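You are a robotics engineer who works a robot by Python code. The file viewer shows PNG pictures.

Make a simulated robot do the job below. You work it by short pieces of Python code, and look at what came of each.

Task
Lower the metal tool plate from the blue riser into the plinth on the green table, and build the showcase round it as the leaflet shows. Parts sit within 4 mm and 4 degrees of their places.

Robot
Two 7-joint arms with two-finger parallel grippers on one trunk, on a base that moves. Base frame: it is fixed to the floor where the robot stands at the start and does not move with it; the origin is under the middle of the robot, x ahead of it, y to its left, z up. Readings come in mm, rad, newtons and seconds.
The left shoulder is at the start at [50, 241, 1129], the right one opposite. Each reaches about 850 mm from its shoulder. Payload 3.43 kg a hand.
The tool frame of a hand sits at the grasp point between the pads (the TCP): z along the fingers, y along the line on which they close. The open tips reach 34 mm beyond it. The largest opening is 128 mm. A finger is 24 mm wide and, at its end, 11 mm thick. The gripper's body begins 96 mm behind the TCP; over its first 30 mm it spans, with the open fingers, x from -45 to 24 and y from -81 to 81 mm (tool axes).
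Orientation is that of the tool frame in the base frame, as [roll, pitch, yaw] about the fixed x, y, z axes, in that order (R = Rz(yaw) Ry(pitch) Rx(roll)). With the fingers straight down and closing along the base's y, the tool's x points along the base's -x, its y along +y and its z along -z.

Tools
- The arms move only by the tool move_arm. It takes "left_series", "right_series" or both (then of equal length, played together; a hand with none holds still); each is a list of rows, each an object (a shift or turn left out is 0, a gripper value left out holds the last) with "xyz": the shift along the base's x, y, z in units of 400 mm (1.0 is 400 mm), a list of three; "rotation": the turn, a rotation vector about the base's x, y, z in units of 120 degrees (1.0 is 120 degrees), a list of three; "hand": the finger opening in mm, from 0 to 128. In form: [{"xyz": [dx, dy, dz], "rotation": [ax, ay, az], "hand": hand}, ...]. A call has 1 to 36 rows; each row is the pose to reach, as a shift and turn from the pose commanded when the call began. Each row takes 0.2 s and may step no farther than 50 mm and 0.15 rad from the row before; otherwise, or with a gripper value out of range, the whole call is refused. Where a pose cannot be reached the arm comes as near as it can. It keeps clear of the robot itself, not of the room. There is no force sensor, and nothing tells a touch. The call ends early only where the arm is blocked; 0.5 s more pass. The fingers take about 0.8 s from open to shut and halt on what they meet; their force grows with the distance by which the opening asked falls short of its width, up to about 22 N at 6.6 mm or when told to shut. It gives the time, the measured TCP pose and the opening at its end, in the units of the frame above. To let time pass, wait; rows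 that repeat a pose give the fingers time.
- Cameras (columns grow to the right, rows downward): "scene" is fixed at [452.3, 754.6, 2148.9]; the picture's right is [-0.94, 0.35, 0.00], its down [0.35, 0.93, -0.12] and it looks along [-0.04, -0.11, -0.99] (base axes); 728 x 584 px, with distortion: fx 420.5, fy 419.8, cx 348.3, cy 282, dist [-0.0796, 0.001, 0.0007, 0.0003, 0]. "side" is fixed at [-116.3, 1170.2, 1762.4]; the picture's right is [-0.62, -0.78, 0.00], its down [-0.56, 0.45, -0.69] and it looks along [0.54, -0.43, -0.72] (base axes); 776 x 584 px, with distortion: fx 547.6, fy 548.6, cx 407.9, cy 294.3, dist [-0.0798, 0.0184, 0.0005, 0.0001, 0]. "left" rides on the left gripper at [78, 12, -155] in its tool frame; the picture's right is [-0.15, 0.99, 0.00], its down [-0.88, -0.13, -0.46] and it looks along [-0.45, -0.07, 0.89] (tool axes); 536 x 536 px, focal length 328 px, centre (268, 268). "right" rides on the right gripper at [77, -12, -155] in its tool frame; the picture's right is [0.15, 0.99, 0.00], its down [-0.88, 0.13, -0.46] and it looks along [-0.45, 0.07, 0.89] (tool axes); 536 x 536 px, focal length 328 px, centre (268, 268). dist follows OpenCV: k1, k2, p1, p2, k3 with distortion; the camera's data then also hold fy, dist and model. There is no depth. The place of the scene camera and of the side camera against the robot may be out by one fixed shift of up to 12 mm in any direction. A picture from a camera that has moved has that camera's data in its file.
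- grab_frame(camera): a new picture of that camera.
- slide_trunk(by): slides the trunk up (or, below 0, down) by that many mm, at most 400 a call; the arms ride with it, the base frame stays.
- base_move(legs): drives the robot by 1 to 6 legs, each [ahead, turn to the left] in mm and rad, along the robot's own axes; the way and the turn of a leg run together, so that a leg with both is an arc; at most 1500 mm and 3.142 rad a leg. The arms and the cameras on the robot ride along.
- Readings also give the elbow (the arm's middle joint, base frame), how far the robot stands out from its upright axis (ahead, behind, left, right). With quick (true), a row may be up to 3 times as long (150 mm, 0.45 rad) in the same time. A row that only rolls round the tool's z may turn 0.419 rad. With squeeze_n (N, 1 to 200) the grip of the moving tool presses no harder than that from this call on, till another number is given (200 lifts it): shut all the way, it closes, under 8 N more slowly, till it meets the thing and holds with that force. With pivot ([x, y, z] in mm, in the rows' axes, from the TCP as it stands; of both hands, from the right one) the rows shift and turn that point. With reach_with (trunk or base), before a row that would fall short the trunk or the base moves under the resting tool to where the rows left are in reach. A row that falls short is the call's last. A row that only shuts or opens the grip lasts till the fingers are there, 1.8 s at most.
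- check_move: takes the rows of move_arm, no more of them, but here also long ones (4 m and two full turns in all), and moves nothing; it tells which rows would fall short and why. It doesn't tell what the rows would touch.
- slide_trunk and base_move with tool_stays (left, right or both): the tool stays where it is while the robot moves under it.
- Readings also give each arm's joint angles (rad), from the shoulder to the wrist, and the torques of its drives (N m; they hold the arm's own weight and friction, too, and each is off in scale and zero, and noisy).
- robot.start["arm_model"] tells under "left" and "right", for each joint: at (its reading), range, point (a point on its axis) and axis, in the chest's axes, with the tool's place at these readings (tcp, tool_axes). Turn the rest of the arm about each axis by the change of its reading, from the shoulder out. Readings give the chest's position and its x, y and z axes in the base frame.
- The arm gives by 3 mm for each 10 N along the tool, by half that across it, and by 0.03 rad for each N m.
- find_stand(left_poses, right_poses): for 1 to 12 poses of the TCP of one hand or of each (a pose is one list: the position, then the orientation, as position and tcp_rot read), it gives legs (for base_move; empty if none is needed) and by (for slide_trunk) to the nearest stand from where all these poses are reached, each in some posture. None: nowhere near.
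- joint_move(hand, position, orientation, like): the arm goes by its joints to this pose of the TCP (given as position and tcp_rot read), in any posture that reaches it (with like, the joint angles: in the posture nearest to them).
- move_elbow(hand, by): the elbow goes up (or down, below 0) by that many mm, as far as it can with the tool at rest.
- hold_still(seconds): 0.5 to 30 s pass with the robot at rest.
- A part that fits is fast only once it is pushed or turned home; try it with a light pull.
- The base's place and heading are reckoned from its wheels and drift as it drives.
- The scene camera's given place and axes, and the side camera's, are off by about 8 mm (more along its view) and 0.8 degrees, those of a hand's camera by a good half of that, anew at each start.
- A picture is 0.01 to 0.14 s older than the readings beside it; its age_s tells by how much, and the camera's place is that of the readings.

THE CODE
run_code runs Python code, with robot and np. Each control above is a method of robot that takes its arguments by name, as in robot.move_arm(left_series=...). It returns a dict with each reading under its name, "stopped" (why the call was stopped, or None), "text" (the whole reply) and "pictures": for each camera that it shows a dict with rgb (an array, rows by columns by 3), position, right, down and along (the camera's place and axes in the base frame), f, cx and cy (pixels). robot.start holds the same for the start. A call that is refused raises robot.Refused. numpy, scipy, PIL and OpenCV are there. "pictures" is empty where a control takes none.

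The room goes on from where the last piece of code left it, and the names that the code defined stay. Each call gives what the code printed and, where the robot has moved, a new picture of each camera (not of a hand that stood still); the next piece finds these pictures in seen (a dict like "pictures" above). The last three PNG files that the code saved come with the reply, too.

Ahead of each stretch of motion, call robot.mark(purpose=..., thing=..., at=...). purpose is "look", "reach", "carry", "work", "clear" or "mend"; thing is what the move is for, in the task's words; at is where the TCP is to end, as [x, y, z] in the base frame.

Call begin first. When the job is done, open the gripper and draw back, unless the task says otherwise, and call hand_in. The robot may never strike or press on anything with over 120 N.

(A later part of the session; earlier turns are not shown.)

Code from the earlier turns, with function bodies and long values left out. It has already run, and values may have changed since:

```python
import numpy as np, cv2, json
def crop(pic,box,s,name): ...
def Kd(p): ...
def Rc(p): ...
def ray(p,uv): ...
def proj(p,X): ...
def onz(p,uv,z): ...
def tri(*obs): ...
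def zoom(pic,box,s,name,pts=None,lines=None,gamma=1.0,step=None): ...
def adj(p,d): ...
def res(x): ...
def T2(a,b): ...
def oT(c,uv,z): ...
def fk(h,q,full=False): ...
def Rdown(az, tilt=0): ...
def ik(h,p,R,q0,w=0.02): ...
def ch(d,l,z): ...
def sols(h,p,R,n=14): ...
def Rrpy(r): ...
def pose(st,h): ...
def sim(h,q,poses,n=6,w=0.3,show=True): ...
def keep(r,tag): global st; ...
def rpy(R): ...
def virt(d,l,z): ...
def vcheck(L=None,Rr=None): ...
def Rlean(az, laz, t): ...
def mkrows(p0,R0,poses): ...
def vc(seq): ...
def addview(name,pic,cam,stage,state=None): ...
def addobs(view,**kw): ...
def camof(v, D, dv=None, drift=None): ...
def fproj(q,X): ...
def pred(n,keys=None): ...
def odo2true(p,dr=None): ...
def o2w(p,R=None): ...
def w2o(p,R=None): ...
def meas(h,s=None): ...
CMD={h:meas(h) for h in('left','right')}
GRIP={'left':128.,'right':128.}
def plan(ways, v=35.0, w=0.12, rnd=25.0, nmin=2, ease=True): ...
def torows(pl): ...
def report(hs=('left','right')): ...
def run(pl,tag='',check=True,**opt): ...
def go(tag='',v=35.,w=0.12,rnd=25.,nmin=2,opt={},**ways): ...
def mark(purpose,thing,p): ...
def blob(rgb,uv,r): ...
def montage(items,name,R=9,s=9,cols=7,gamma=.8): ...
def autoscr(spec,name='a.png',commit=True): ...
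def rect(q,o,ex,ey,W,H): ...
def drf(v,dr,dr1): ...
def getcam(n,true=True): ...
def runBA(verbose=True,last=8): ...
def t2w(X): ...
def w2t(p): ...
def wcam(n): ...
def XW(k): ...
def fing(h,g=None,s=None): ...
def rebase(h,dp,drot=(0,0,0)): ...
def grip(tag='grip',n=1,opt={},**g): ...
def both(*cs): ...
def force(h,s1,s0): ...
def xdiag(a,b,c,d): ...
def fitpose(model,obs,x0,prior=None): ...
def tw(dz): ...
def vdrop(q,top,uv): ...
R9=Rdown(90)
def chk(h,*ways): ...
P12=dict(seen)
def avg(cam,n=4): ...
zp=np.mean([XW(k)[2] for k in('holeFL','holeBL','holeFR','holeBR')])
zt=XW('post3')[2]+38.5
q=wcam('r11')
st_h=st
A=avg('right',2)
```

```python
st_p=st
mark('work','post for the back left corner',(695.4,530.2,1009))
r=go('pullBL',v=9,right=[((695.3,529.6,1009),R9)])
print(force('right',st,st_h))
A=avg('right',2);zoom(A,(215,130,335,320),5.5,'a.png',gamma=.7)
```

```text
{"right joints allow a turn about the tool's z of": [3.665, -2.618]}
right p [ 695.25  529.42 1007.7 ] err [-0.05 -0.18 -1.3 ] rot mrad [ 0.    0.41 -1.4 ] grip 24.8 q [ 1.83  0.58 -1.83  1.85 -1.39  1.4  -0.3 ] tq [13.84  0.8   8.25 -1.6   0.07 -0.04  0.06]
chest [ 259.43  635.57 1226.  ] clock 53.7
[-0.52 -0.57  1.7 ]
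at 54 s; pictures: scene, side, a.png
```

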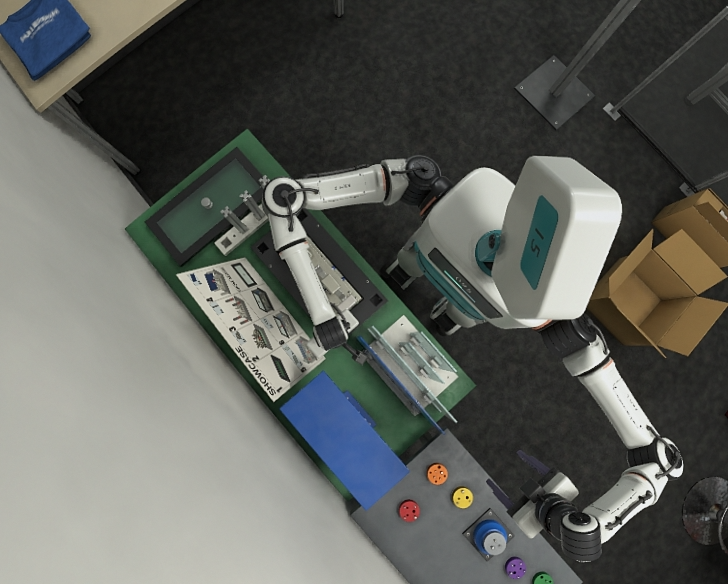

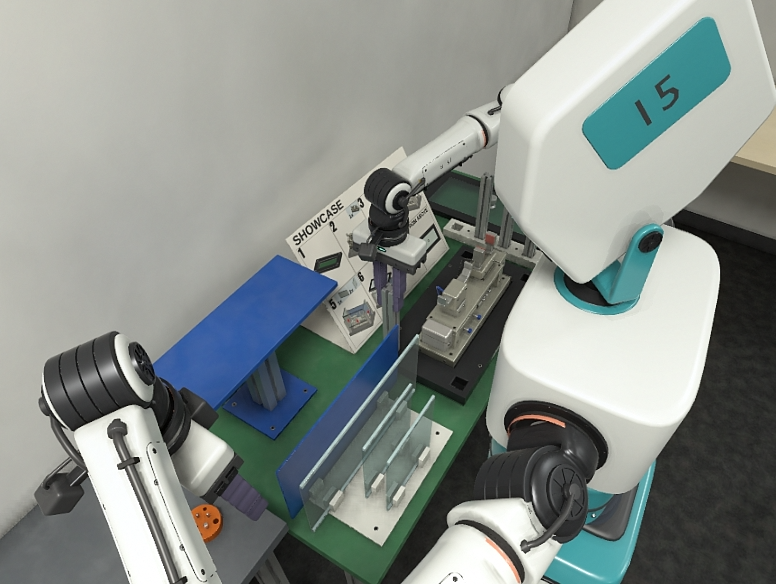

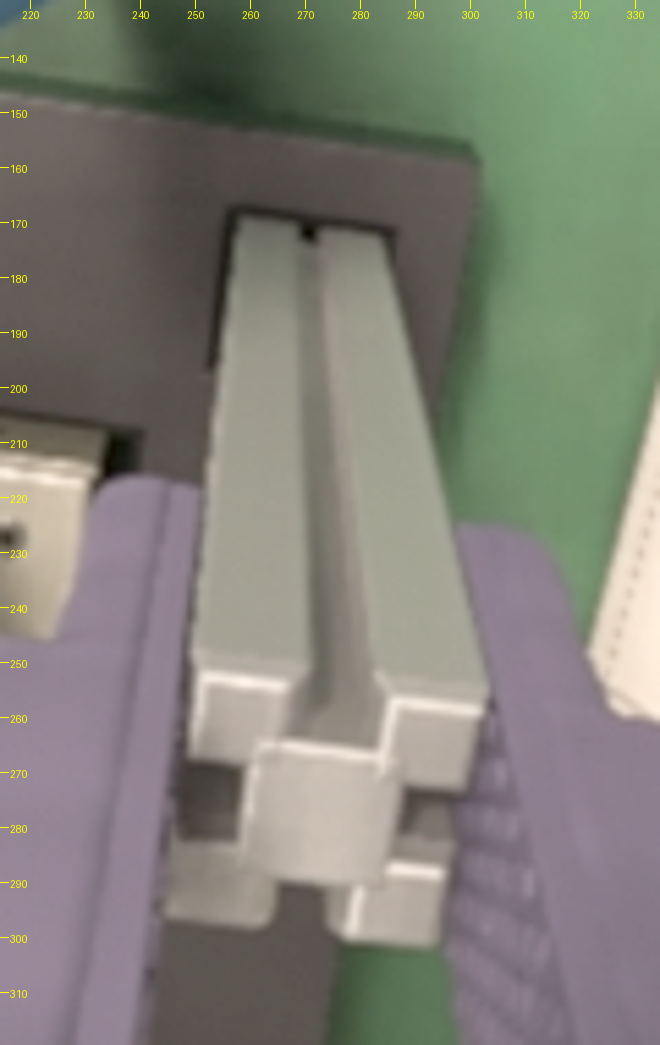

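```python
mark('work','post for the back left corner',(695.4,530.2,1004))
r=go('pressBL',v=9,right=[((695.3,529.5,989),R9)])
print(force('right',st,st_h))
A=avg('right',2);zoom(A,(215,130,335,320),5.5,'a.png',gamma=.7)
```

```text
{"right joints allow a turn about the tool's z of": [3.316, -2.618]}
right p [694.99 531.01 997.9 ] err [-0.31  1.51  8.9 ] rot mrad [ 5.  -0.4  1.6] grip 25.3 q [ 1.81  0.58 -1.84  1.85 -1.41  1.39 -0.3 ] tq [ 6.25  0.06  2.88 -1.34 -0.46 -0.49  0.01]
chest [ 259.47  635.13 1226.7 ] clock 55.0
[  2.17   0.9  -19.08]
at 55 s; pictures: scene, right, side, a.png
```

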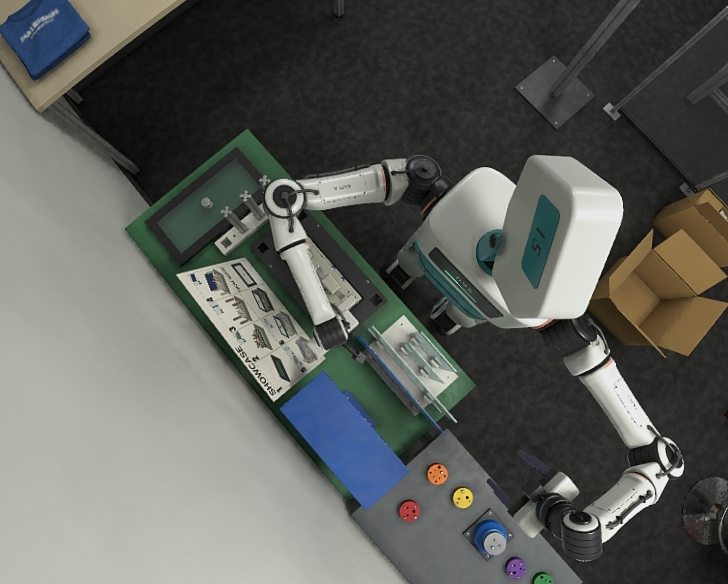

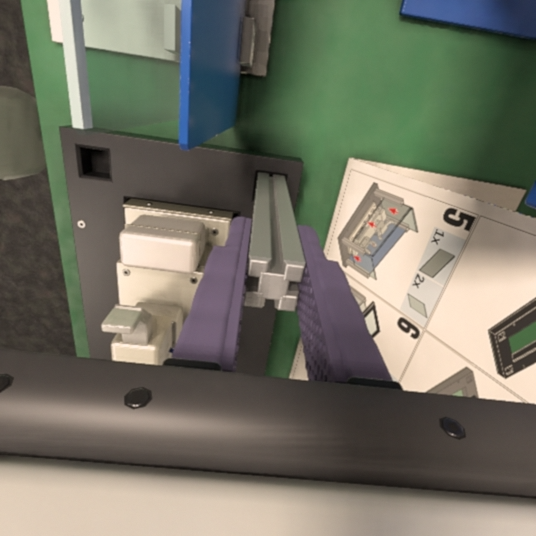

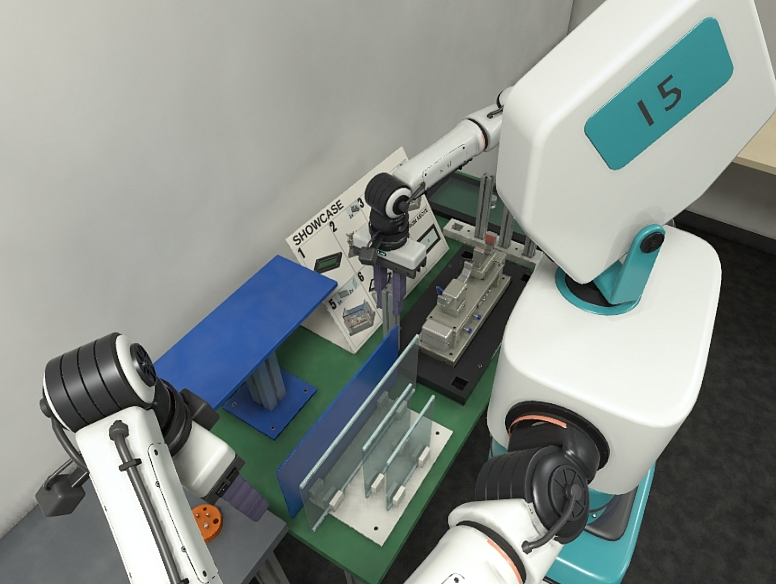

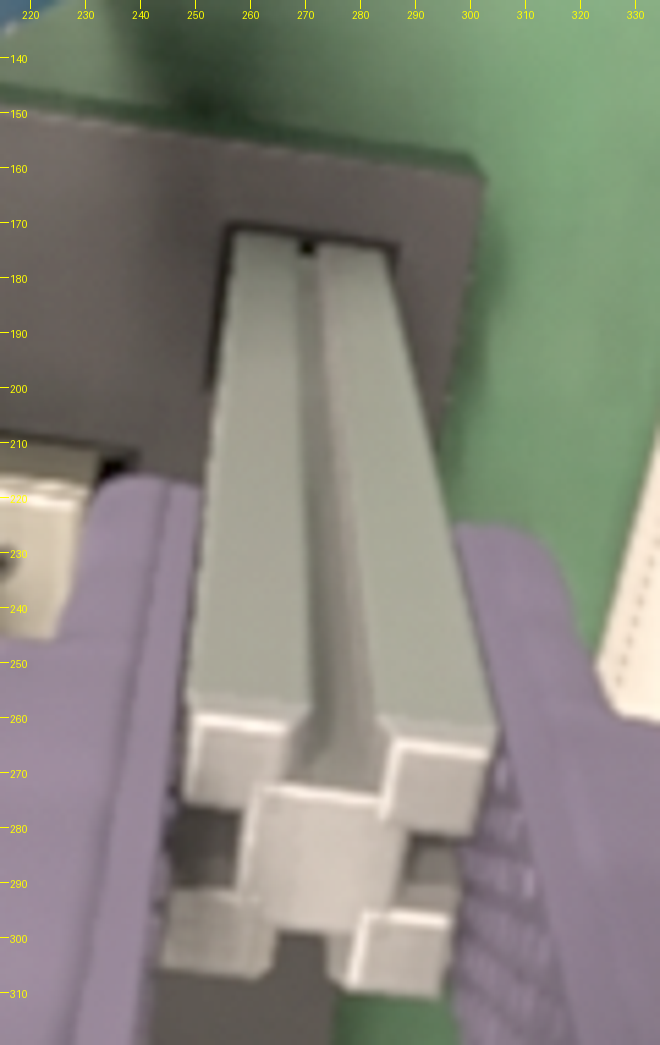

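```python
def release(h,dz,g,tag='release'):
    p=CMD[h][0]+[0,0,dz];R=CMD[h][1]
    return run({h:([(p,R,GRIP[h])] if dz else [])+[(p,R,float(g))]},tag,check=False)
mark('clear','post for the back left corner',(695.3,529.5,1075))
r=release('right',6,46)
mark('reach','post for the back right corner',(704.4,71.7,1000))
r=go('toP3',v=42,rnd=14,right=[((695.3,529.5,1082),R9),((704.4,71.4,1072),R9),((704.4,71.4,1000),R9)])
r=grip(right=0)
A=avg('right',4);zoom(A,(300,150,400,230),10,'a.png',gamma=1.2,step=5)
```

```text
{"right joints allow a turn about the tool's z of": [3.316, -2.618]}
right p [696.39 529.63 993.9 ] err [ 1.09  0.13 -1.1 ] rot mrad [ 5.  -0.4  1.6] grip 45.9 q [ 1.8   0.59 -1.84  1.85 -1.42  1.38 -0.3 ] tq [13.27 -0.13  7.64 -1.15 -0.02 -0.09  0.09]
chest [ 260.4   634.46 1227.1 ] clock 55.9
{"right joints allow a turn about the tool's z of": [4.538, -1.396]}
right p [702.93  68.75 997.8 ] err [-1.47 -2.65 -2.2 ] rot mrad [-4.   -0.59  0.6 ] grip 45.9 q [ 1.79  1.4  -1.82  1.34 -1.53  1.55 -1.59] tq [ 8.01 -1.84  7.66 -0.4   0.01 -0.16  0.09]
chest [ 259.89  634.54 1227.7 ] clock 59.8
{"right joints allow a turn about the tool's z of": [4.538, -1.396]}
right p [701.93  70.08 998.1 ] err [-2.47 -1.32 -1.9 ] rot mrad [-4.   -0.59  0.6 ] grip 24.8 q [ 1.79  1.4  -1.82  1.34 -1.53  1.55 -1.59] tq [ 8.59 -2.78  8.   -0.95  0.07 -0.15  0.02]
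chest [ 259.86  634.45 1227.7 ] clock 60.8
at 61 s; pictures: scene, right, side, a.png
```

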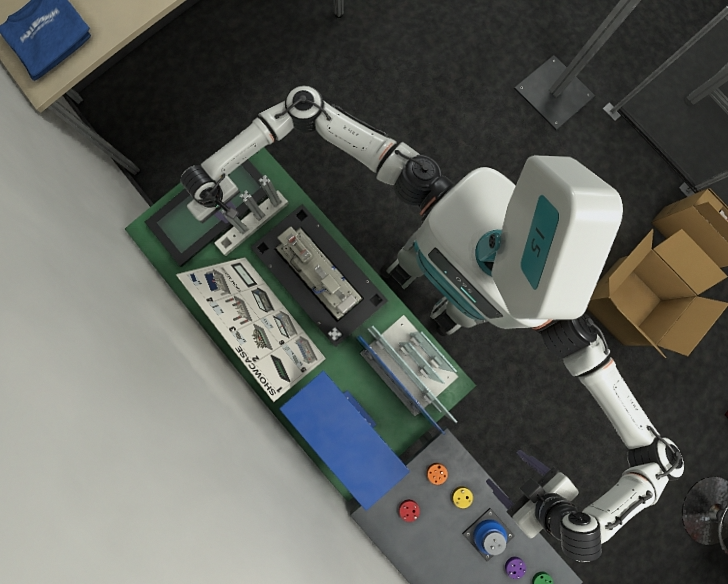

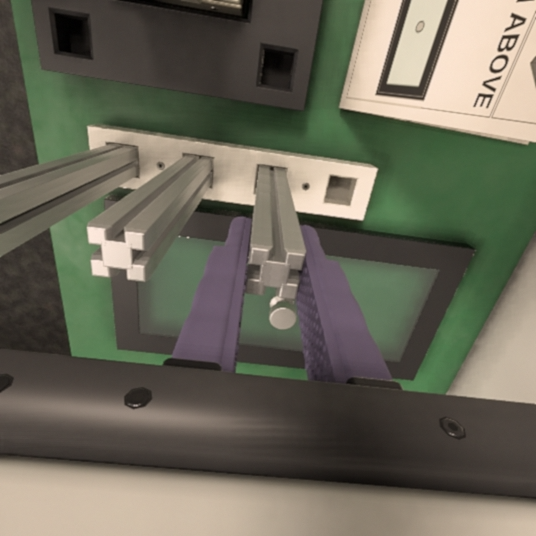

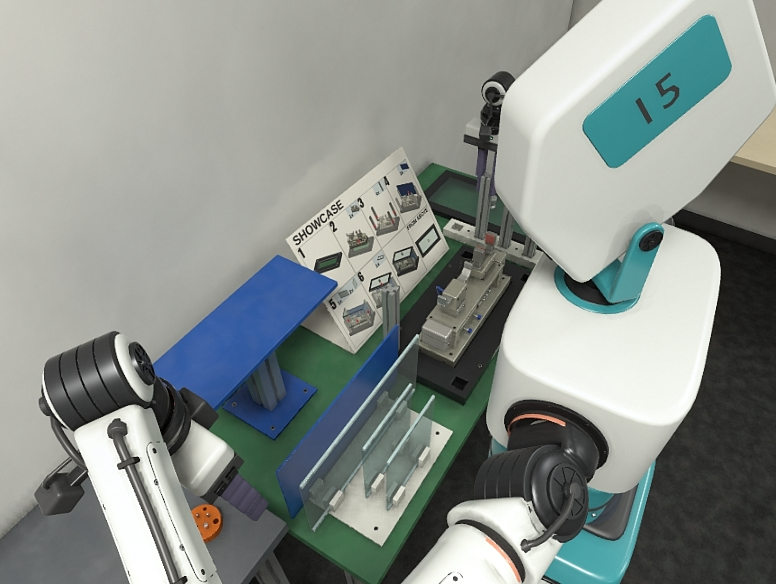

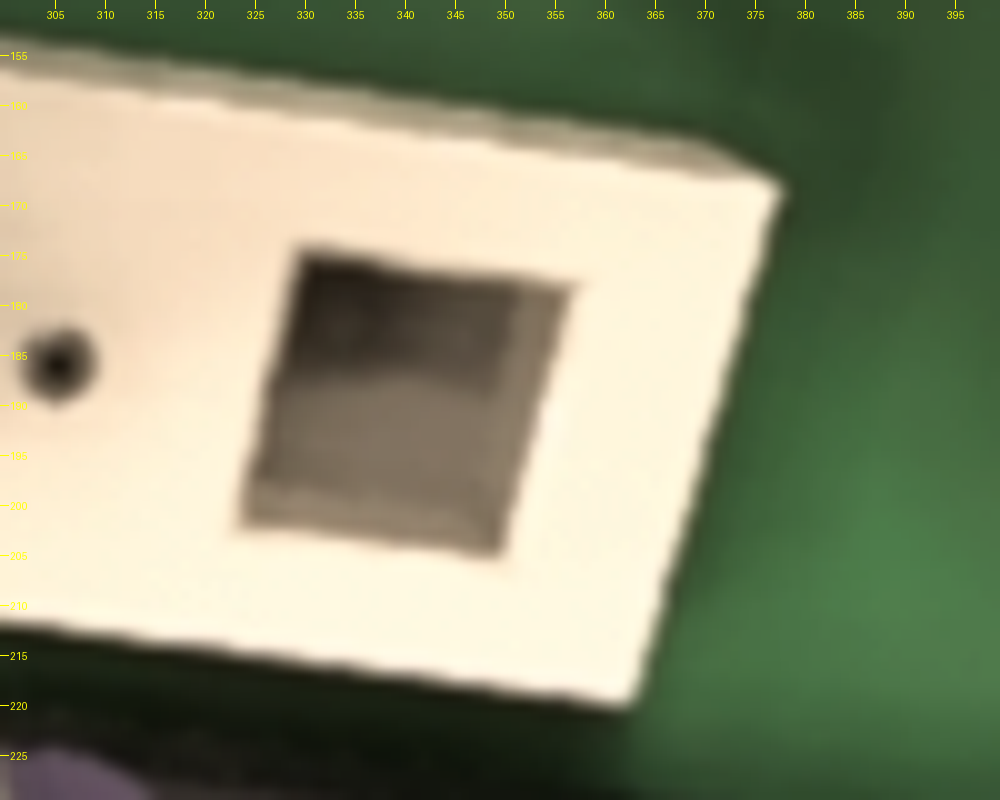

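```python
P13=dict(seen); addview('r13',P13['right'],'right',2,st)
autoscr({'r13':['rackS2','rackS1']},'c.png')
q=wcam('r13');zr=XW('rackS2')[2]-.5
print('rack floor',zr,vdrop(q,onz(q,(350,205.5),zr),(345.8,200.8)),'rack foot',vdrop(q,onz(q,(378,167.7),zr),(370,163.5)))
mark('carry','post for the back right corner',(695.5,165.4,1003))
r=go('toBR',v=28,rnd=9,right=[((704.4,71.4,1052),R9),((696,165.5,1054),R9),((696,165.5,1038),R9)])
A=avg('right');zoom(A,(245,145,305,190),18,'a.png',gamma=.55,step=5);zoom(A,(215,130,335,320),5.5,'b.png',gamma=.7)
```

```text
rack floor 826.5231428968335 (np.float64(808.5), np.float64(0.47)) rack foot (np.float64(800.5), np.float64(0.72))
{"right joints allow a turn about the tool's z of": [4.189, -1.571]}
right p [ 696.18  164.76 1038.2 ] err [ 0.18 -0.74  0.2 ] rot mrad [-4.   -0.59  0.6 ] grip 24.8 q [ 1.92  1.4  -1.82  1.65 -1.51  1.66 -1.27] tq [ 8.72 -3.54  8.46 -0.88  0.08 -0.05  0.1 ]
chest [ 260.41  633.92 1226.1 ] clock 62.9
at 63 s; pictures: scene, right, side, c.png, a.png, b.png
```

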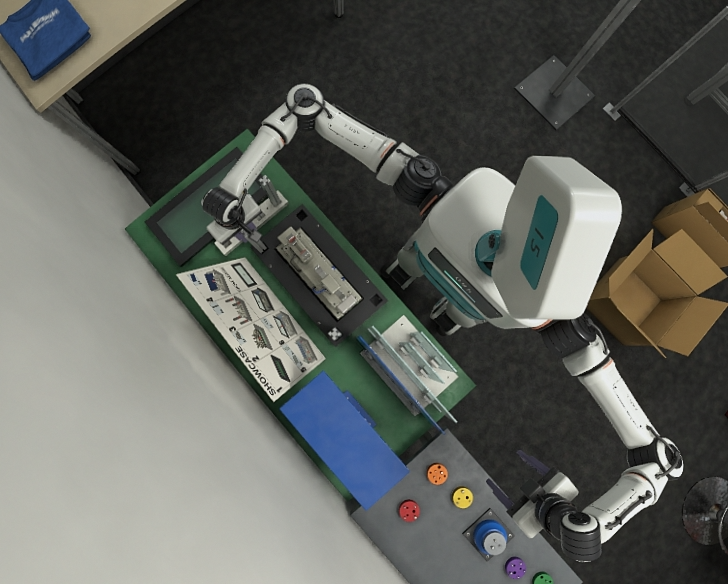

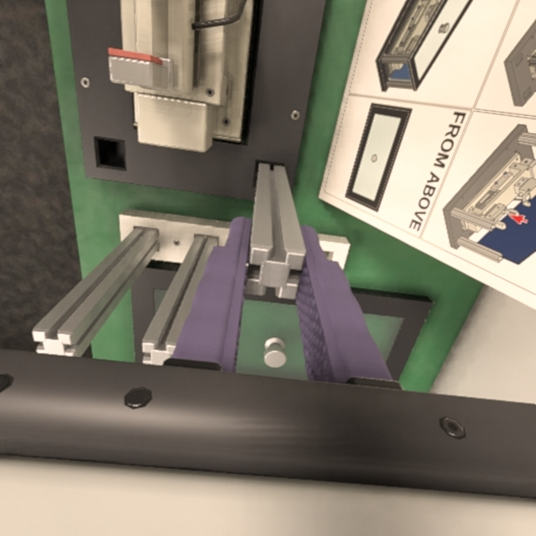

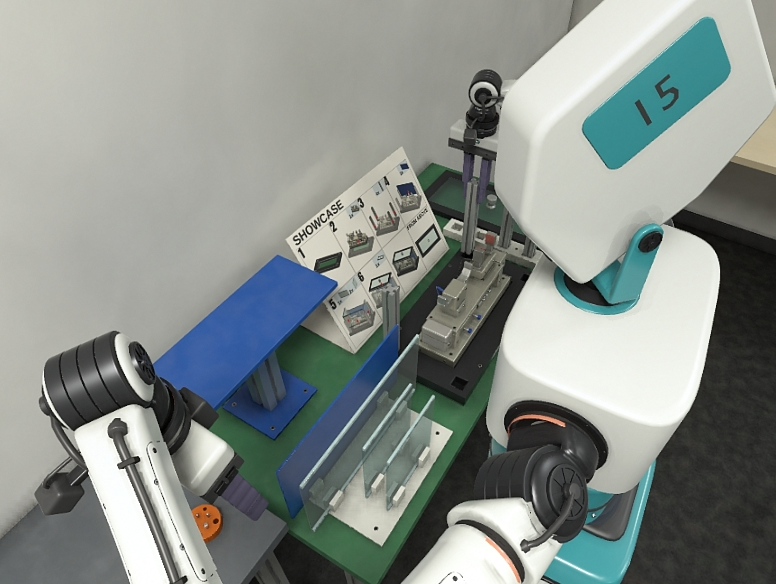

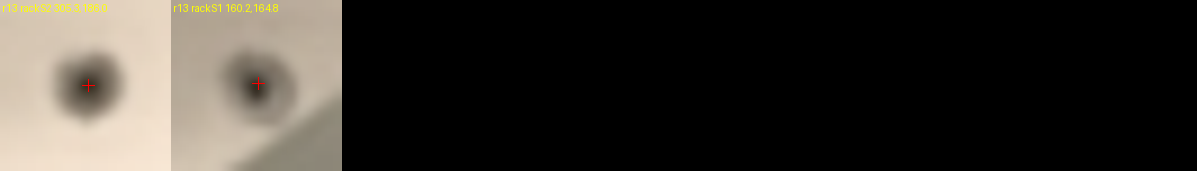

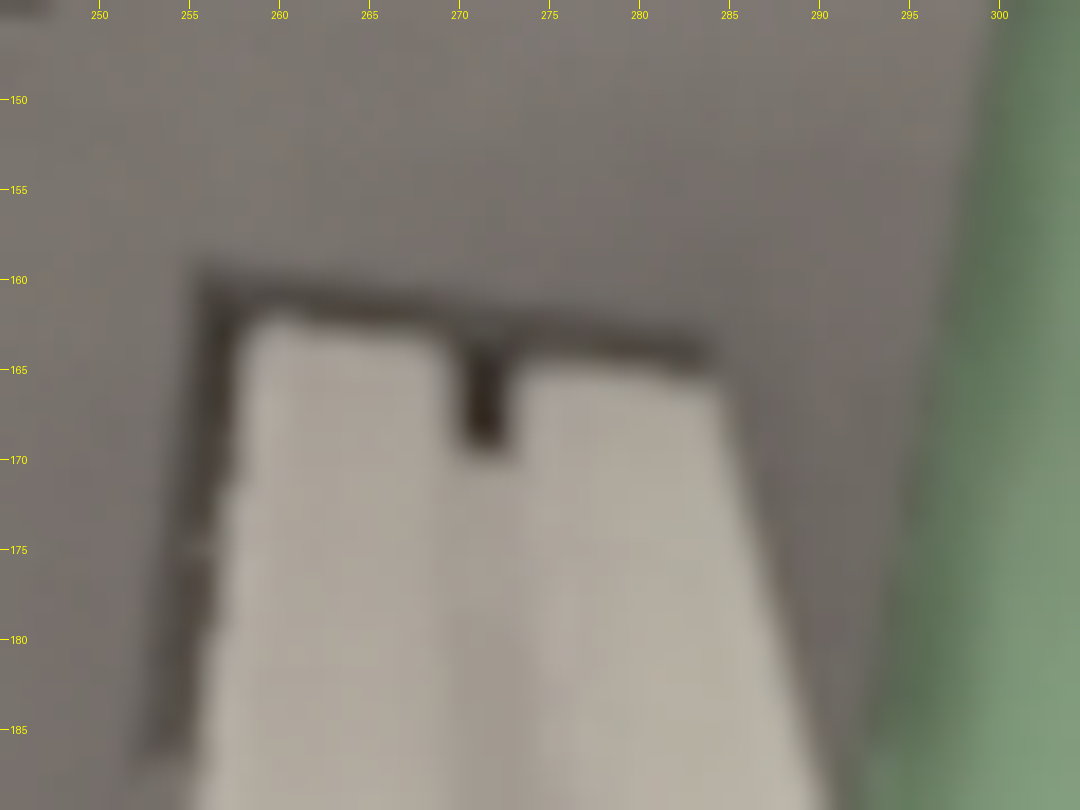

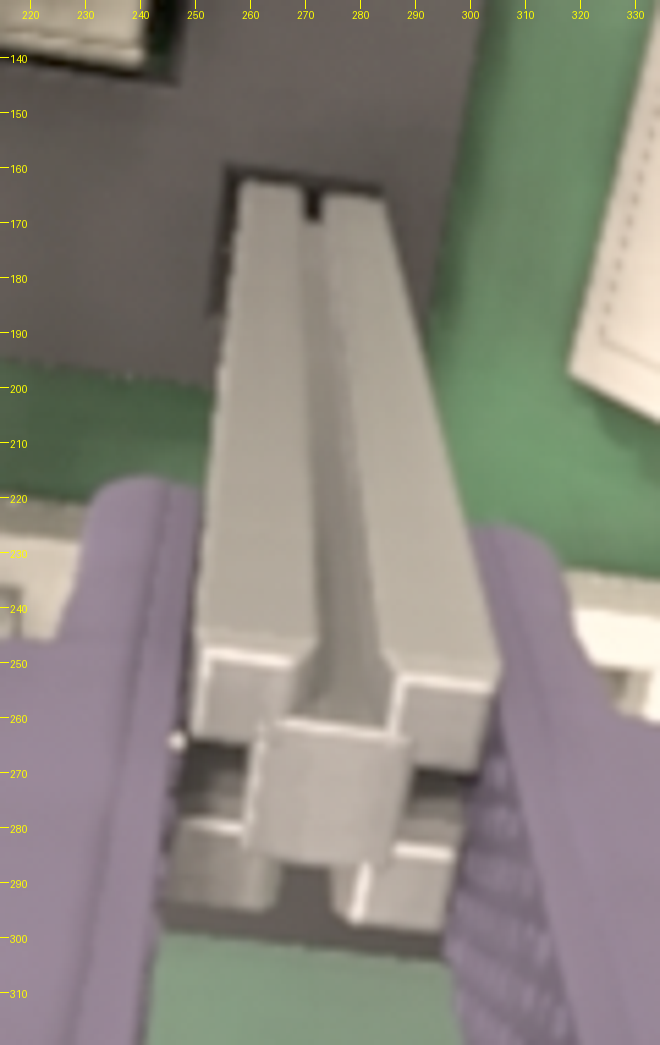

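```python
def snap(name,cam='right',pic=None):
    addview(name,pic or seen[cam],cam,2,st); return wcam(name)
ZP=831.9
def footoff(q,rim,foot,zf,top=None):
    r_=onz(q,rim,ZP);f_=onz(q,foot,zf);rc=r_.mean(0)[:2]-[0,15.25];fc=f_.mean(0)[:2]-[0,12.6]
    print('rim',r_.ravel(),'foot',f_.ravel(),'\n socket',rc,'foot centre',fc,'shift needed',rc-fc)
    if top is not None:
        t_=onz(q,top,zf+205.5);print('top centre',t_.mean(0)[:2]-[0,12.5],t_.ravel())
    return rc-fc
q=snap('r14');autoscr({'r14':['scrA','scrC','rackS1']},'c.png')
d=footoff(q,[(255.2,158.8),(284.3,162.5)],[(258.2,162.2),(284.3,165.6)],847.5,[(250.3,245.5),(305.5,251)])
```

```text
rim [679.24 181.45 831.9  709.85 182.1  831.9 ] foot [682.81 181.16 847.5  709.19 181.64 847.5 ] 
 socket [694.54 166.53] foot centre [696.  168.8] shift needed [-1.46 -2.27]
top centre [696.87 168.12] [ 684.45  180.19 1053.    709.29  181.04 1053.  ]
at 63 s; pictures: c.png
```

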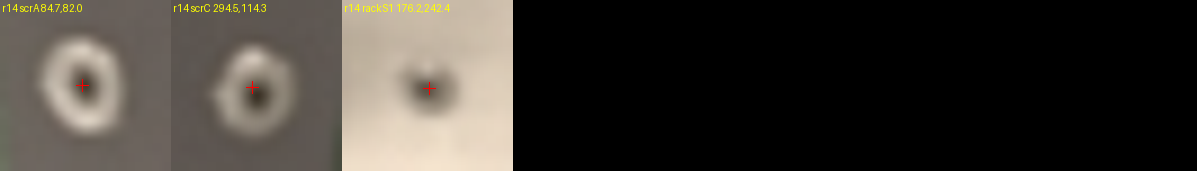

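```python
addobs('r14',scrC=(294.8,114.7))
st_h=st;p=CMD['right'][0]+[-1.4,-2.1,0]
r=go('inBR',v=9,rnd=0,right=[((p[0],p[1],1032),R9),((p[0],p[1],996),R9)])
print(force('right',st,st_h))
A=avg('right',2);zoom(A,(215,130,335,320),5.5,'a.png',gamma=.7)
```

```text
{"right joints allow a turn about the tool's z of": [4.189, -1.745]}
right p [ 694.8  162.5 1002.6] err [ 0.2 -0.9  6.6] rot mrad [-4.    1.59  0.6 ] grip 24.8 q [ 1.84  1.4  -1.84  1.66 -1.53  1.56 -1.28] tq [ 4.15 -2.35  4.85 -0.07  0.66 -0.64  0.05]
chest [ 260.41  635.63 1225.7 ] clock 64.6
[  0.87   1.81 -12.98]
at 65 s; pictures: scene, right, side, a.png
```

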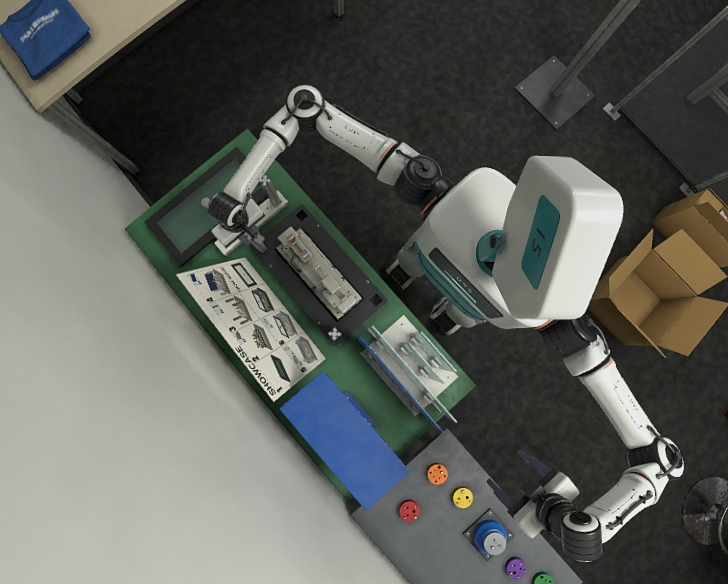

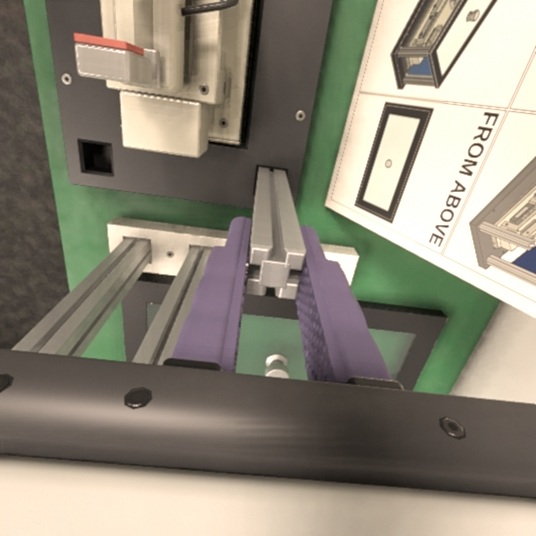

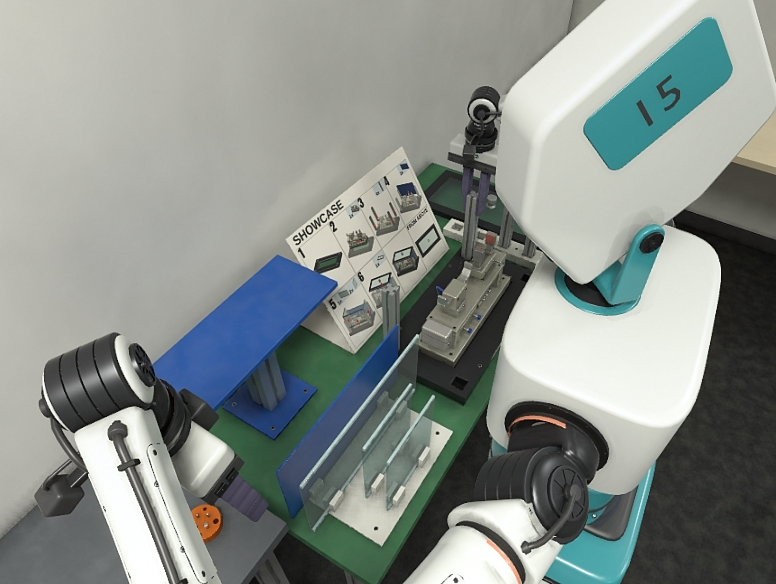

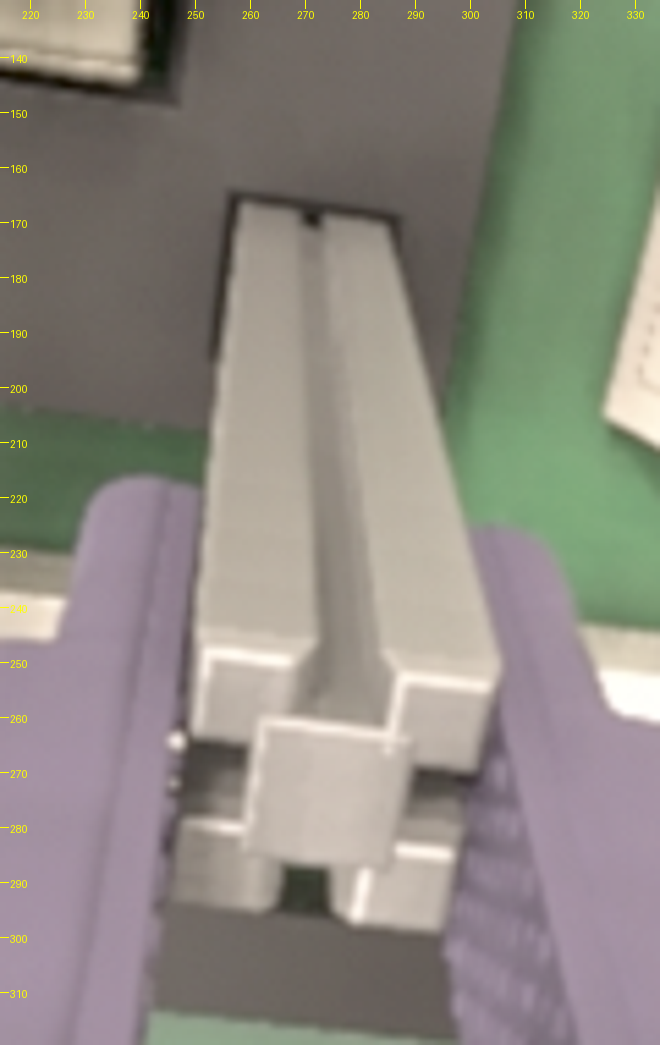

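```python
p=CMD['right'][0]
mark('clear','post for the back right corner',(p[0],p[1],1070))
r=release('right',5,46)
mark('reach','post for the front left corner',(563.6,71.6,1000))
r=go('toP1',v=38,rnd=12,right=[((p[0],p[1],1078),R9),((564,72,1074),R9),((564,72,1001),R9)])
r=grip(right=0);zg=meas('right')[0][2]
mark('carry','post for the front left corner',(530.8,530.2,1004))
r=go('toFL',v=36,rnd=14,right=[((564,72,1064),R9),((528,170,1100),R9),((528,400,1130),R9),((530.8,529.6,1095),R9),((530.8,529.6,1040),R9)])
A=avg('right');zoom(A,(245,145,305,190),18,'a.png',gamma=.55,step=5);zoom(A,(215,130,335,320),5.5,'b.png',gamma=.7)
```

```text
{"right joints allow a turn about the tool's z of": [4.189, -1.745]}
right p [694.31 162.9  999.3 ] err [-0.29 -0.5  -1.7 ] rot mrad [-4.    1.59  0.6 ] grip 45.8 q [ 1.86  1.41 -1.87  1.67 -1.53  1.55 -1.28] tq [ 8.16 -2.09  8.25 -0.52  0.02 -0.04  0.04]
chest [ 260.81  635.27 1228.8 ] clock 65.6
{"right joints allow a turn about the tool's z of": [4.538, -1.396]}
right p [ 563.75   71.39 1000.6 ] err [-0.25 -0.61 -0.4 ] rot mrad [-5.    1.59  0.59] grip 45.8 q [ 2.    1.88 -1.84  1.83 -1.66  1.73 -1.57] tq [ 2.62 -4.97  7.98  0.24  0.14 -0.15  0.1 ]
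chest [ 260.78  634.64 1226.2 ] clock 68.0
{"right joints allow a turn about the tool's z of": [4.538, -1.396]}
right p [ 563.92   71.54 1000.8 ] err [-0.08 -0.46 -0.2 ] rot mrad [-5.   -0.59  0.6 ] grip 24.7 q [ 2.    1.88 -1.84  1.83 -1.66  1.73 -1.57] tq [ 2.7  -4.43  7.8   0.07  0.04 -0.04  0.05]
chest [ 260.82  634.73 1226.2 ] clock 69.0
{"right joints allow a turn about the tool's z of": [2.793, -3.142]}
right p [ 532.18  529.61 1038.6 ] err [ 1.38  0.01 -1.4 ] rot mrad [-5.   -0.59  0.6 ] grip 24.7 q [ 1.71  0.65 -1.49  2.41 -1.37  1.6   0.24] tq [10.04  0.25  6.58 -1.39 -0.04 -0.09  0.09]
chest [ 261.21  635.76 1225.1 ] clock 73.2
at 73 s; pictures: scene, right, side, a.png, b.png
```

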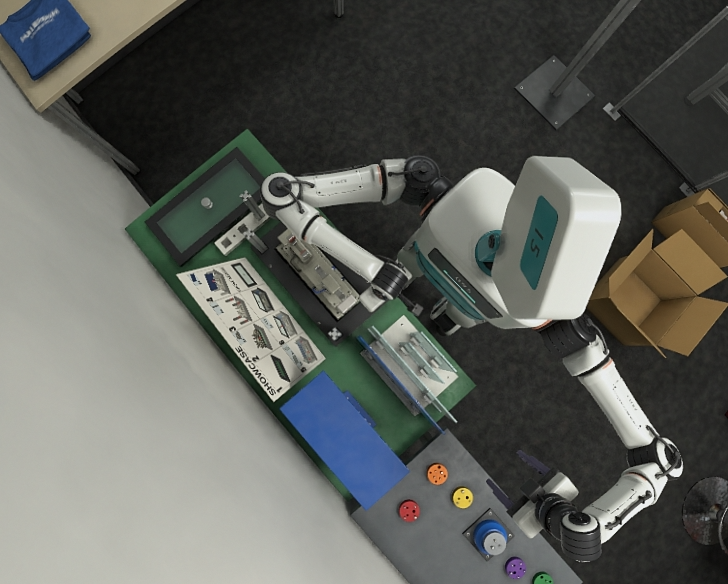

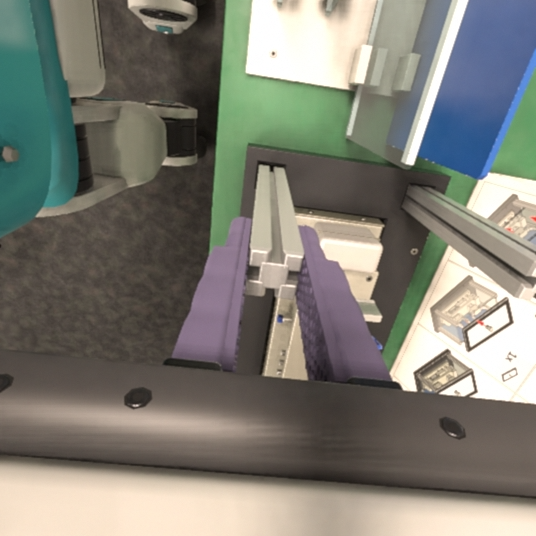

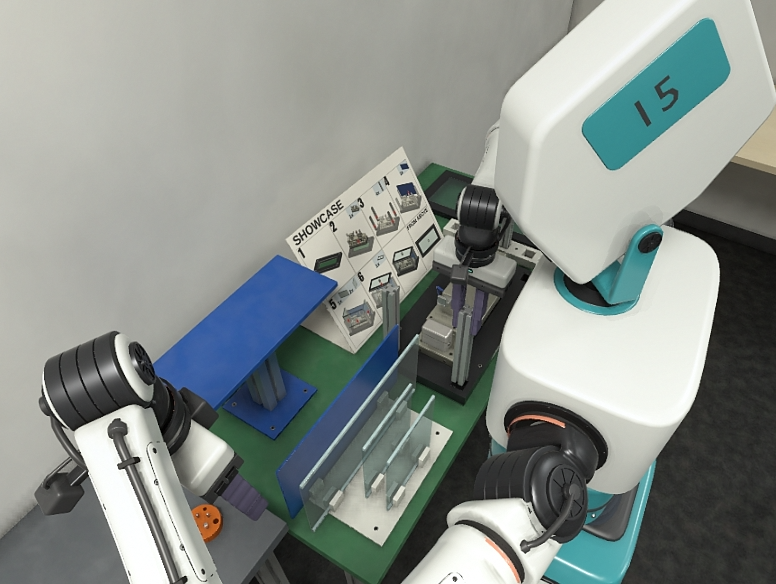

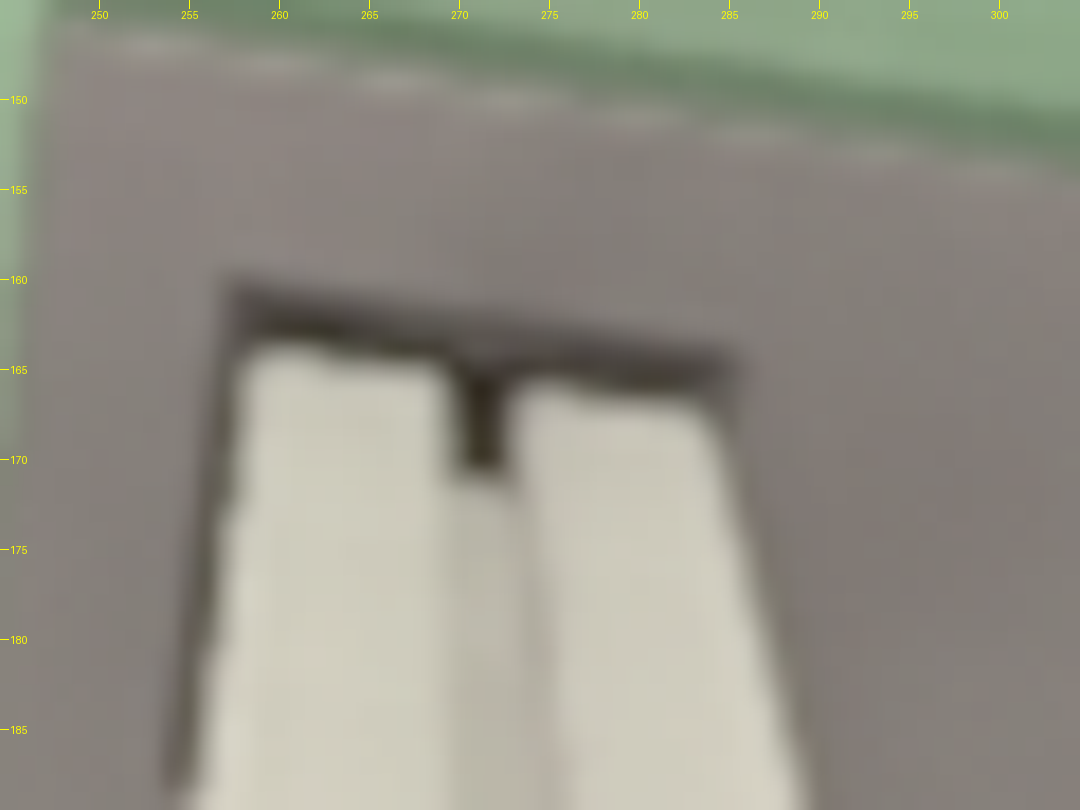

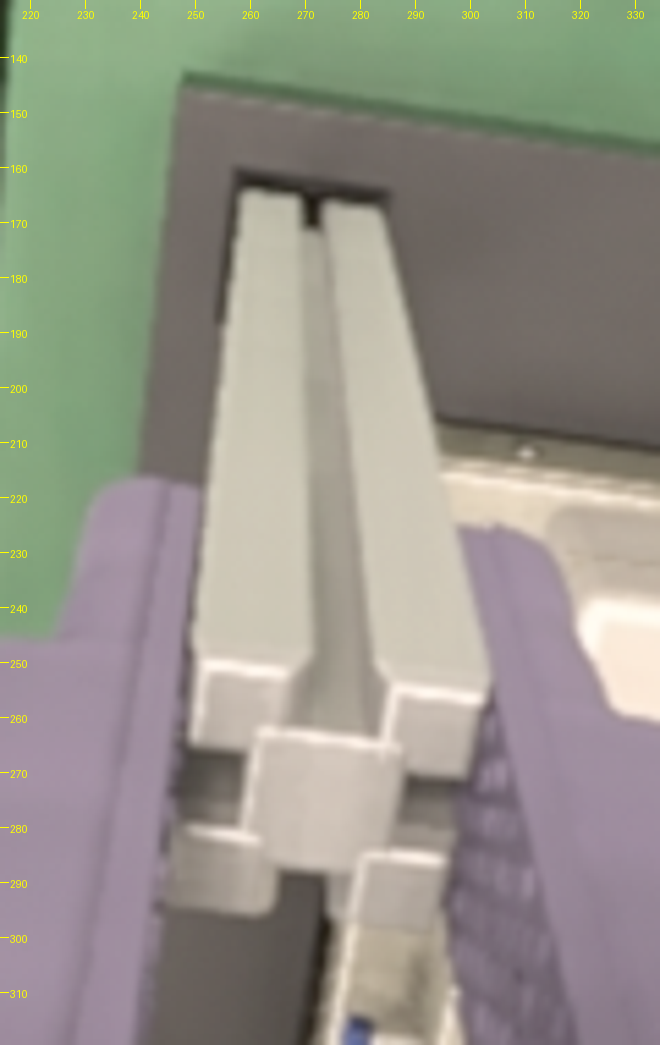

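```python
q=snap('r15');autoscr({'r15':['scrD','pr1']},'c.png')
d=footoff(q,[(256.8,159.8),(285.8,163.8)],[(258.1,163.5),(283.9,166.9)],846,[(249.7,247.3),(303.5,252.5)])
assert np.abs(d).max()<3
st_h=st;p=CMD['right'][0]+[d[0],d[1],0]
r=go('inFL',v=9,rnd=0,right=[((p[0],p[1],1034),R9),((p[0],p[1],999),R9)])
print(force('right',st,st_h),zg+4.3)
A=avg('right',2);zoom(A,(215,130,335,320),5.5,'a.png',gamma=.7)
```

```text
rim [516.25 545.79 831.9  546.86 546.05 831.9 ] foot [518.14 544.71 846.   544.39 545.08 846.  ] 
 socket [531.56 530.67] foot centre [531.27 532.29] shift needed [ 0.29 -1.62]
top centre [532.36 531.31] [ 520.09  543.37 1051.5   544.63  544.25 1051.5 ]
{"right joints allow a turn about the tool's z of": [2.793, -3.142]}
right p [ 531.3   529.52 1004.1 ] err [0.2  1.54 5.1 ] rot mrad [-3.    1.59  0.6 ] grip 24.6 q [ 1.63  0.66 -1.56  2.43 -1.51  1.57  0.24] tq [ 6.56  0.3   3.06 -0.74 -0.43 -0.09  0.13]
chest [ 259.46  633.96 1225.8 ] clock 75.0
[  0.84   0.19 -16.46] 1005.0999999999999
at 75 s; pictures: scene, right, side, c.png, a.png
```

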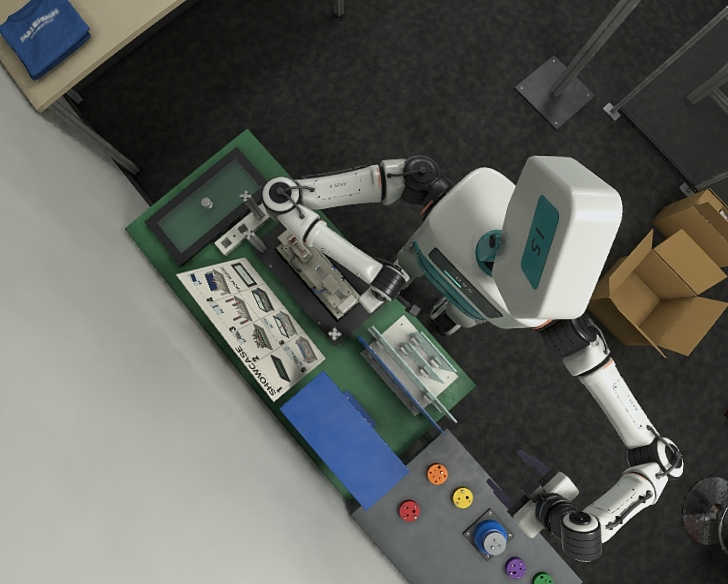

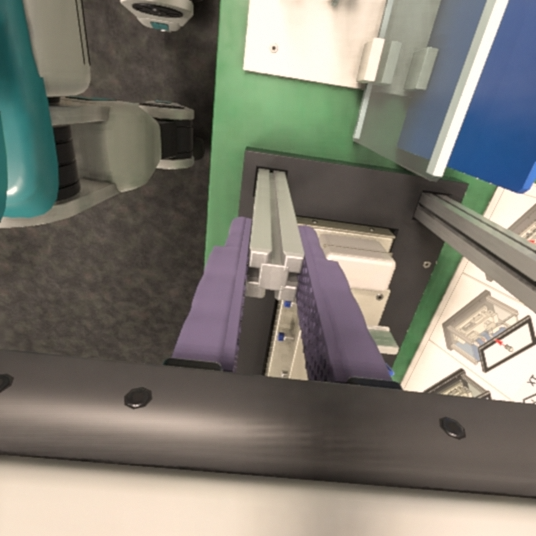

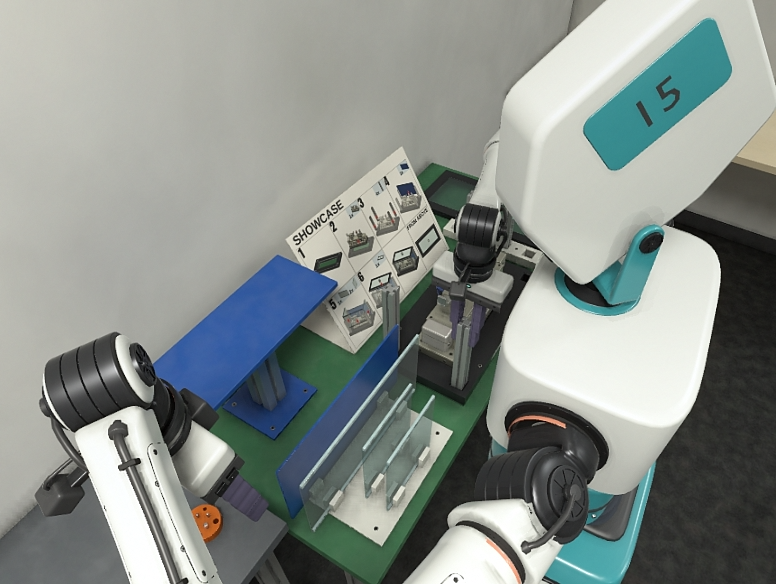

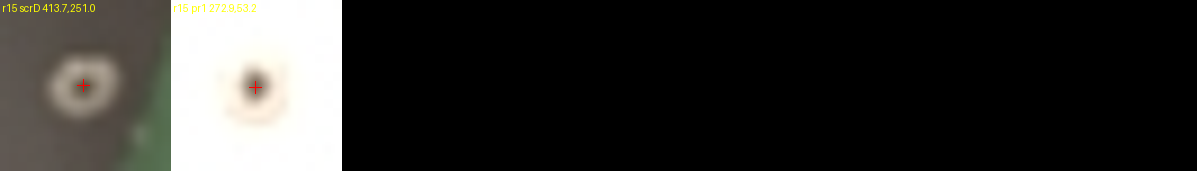

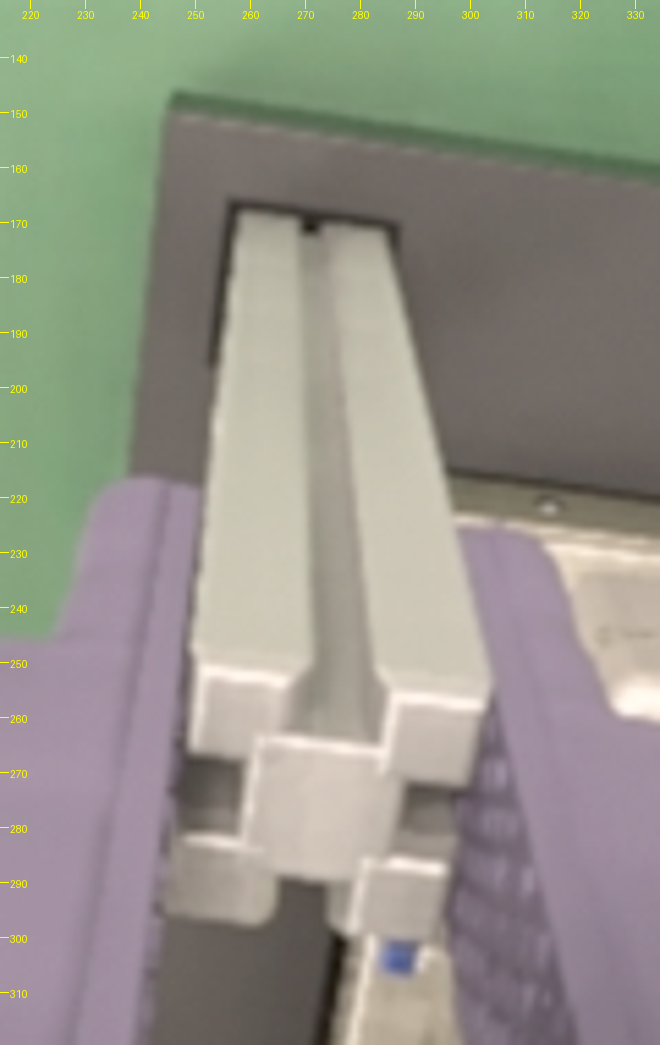

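```python
P16=dict(seen);snap('r16')
p=CMD['right'][0]
mark('clear','post for the front left corner',(p[0],p[1],1070))
r=release('right',4,46)
mark('reach','post for the front right corner',(634.4,71.6,1000))
r=go('toP2',v=42,rnd=12,right=[((p[0],p[1],1084),R9),((634.6,72,1078),R9),((634.6,72,1001),R9)])
r=grip(right=0);zg=meas('right')[0][2]
mark('carry','post for the front right corner',(531.4,165.3,1004))
r=go('toFR',v=30,rnd=9,right=[((634.6,72,1056),R9),((531.4,165,1058),R9),((531.4,165,1040),R9)])
A=avg('right');zoom(A,(245,145,305,190),18,'a.png',gamma=.55,step=5);zoom(A,(215,130,335,320),5.5,'b.png',gamma=.7)
```

```text
{"right joints allow a turn about the tool's z of": [2.793, -3.142]}
right p [ 530.03  527.   1001.3 ] err [-1.06 -0.97 -1.7 ] rot mrad [-3.    1.59  0.6 ] grip 46.0 q [ 1.62  0.66 -1.56  2.44 -1.51  1.57  0.24] tq [ 9.28  0.14  6.37 -0.59  0.   -0.1   0.1 ]
chest [ 260.39  634.14 1224.7 ] clock 75.7
{"right joints allow a turn about the tool's z of": [4.538, -1.396]}
right p [632.9   69.75 999.5 ] err [-1.7  -2.25 -1.5 ] rot mrad [-3.    1.59  0.6 ] grip 46.0 q [ 1.42  1.64 -1.39  1.61 -1.56  1.6  -1.55] tq [ 5.6   3.12  8.02 -0.33  0.09 -0.13  0.1 ]
chest [ 260.26  634.09 1224.6 ] clock 79.5
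{"right joints allow a turn about the tool's z of": [4.538, -1.396]}
right p [633.03  69.81 999.7 ] err [-1.57 -2.19 -1.3 ] rot mrad [-3.   -0.59  0.6 ] grip 24.6 q [ 1.42  1.64 -1.39  1.61 -1.56  1.6  -1.55] tq [ 5.41  2.78  8.02 -0.63  0.06 -0.02  0.03]
chest [ 260.29  634.18 1224.5 ] clock 80.3
{"right joints allow a turn about the tool's z of": [4.189, -1.745]}
right p [ 533.11  166.35 1037.1 ] err [ 1.71  1.35 -2.9 ] rot mrad [-2.    1.59 -0.4 ] grip 24.7 q [ 1.48  1.93 -1.31  2.19 -1.45  1.69 -1.26] tq [ 1.72  1.3   7.7  -1.45  0.08  0.01  0.07]
chest [ 260.59  635.24 1222.4 ] clock 82.5
at 83 s; pictures: scene, right, side, a.png, b.png
```

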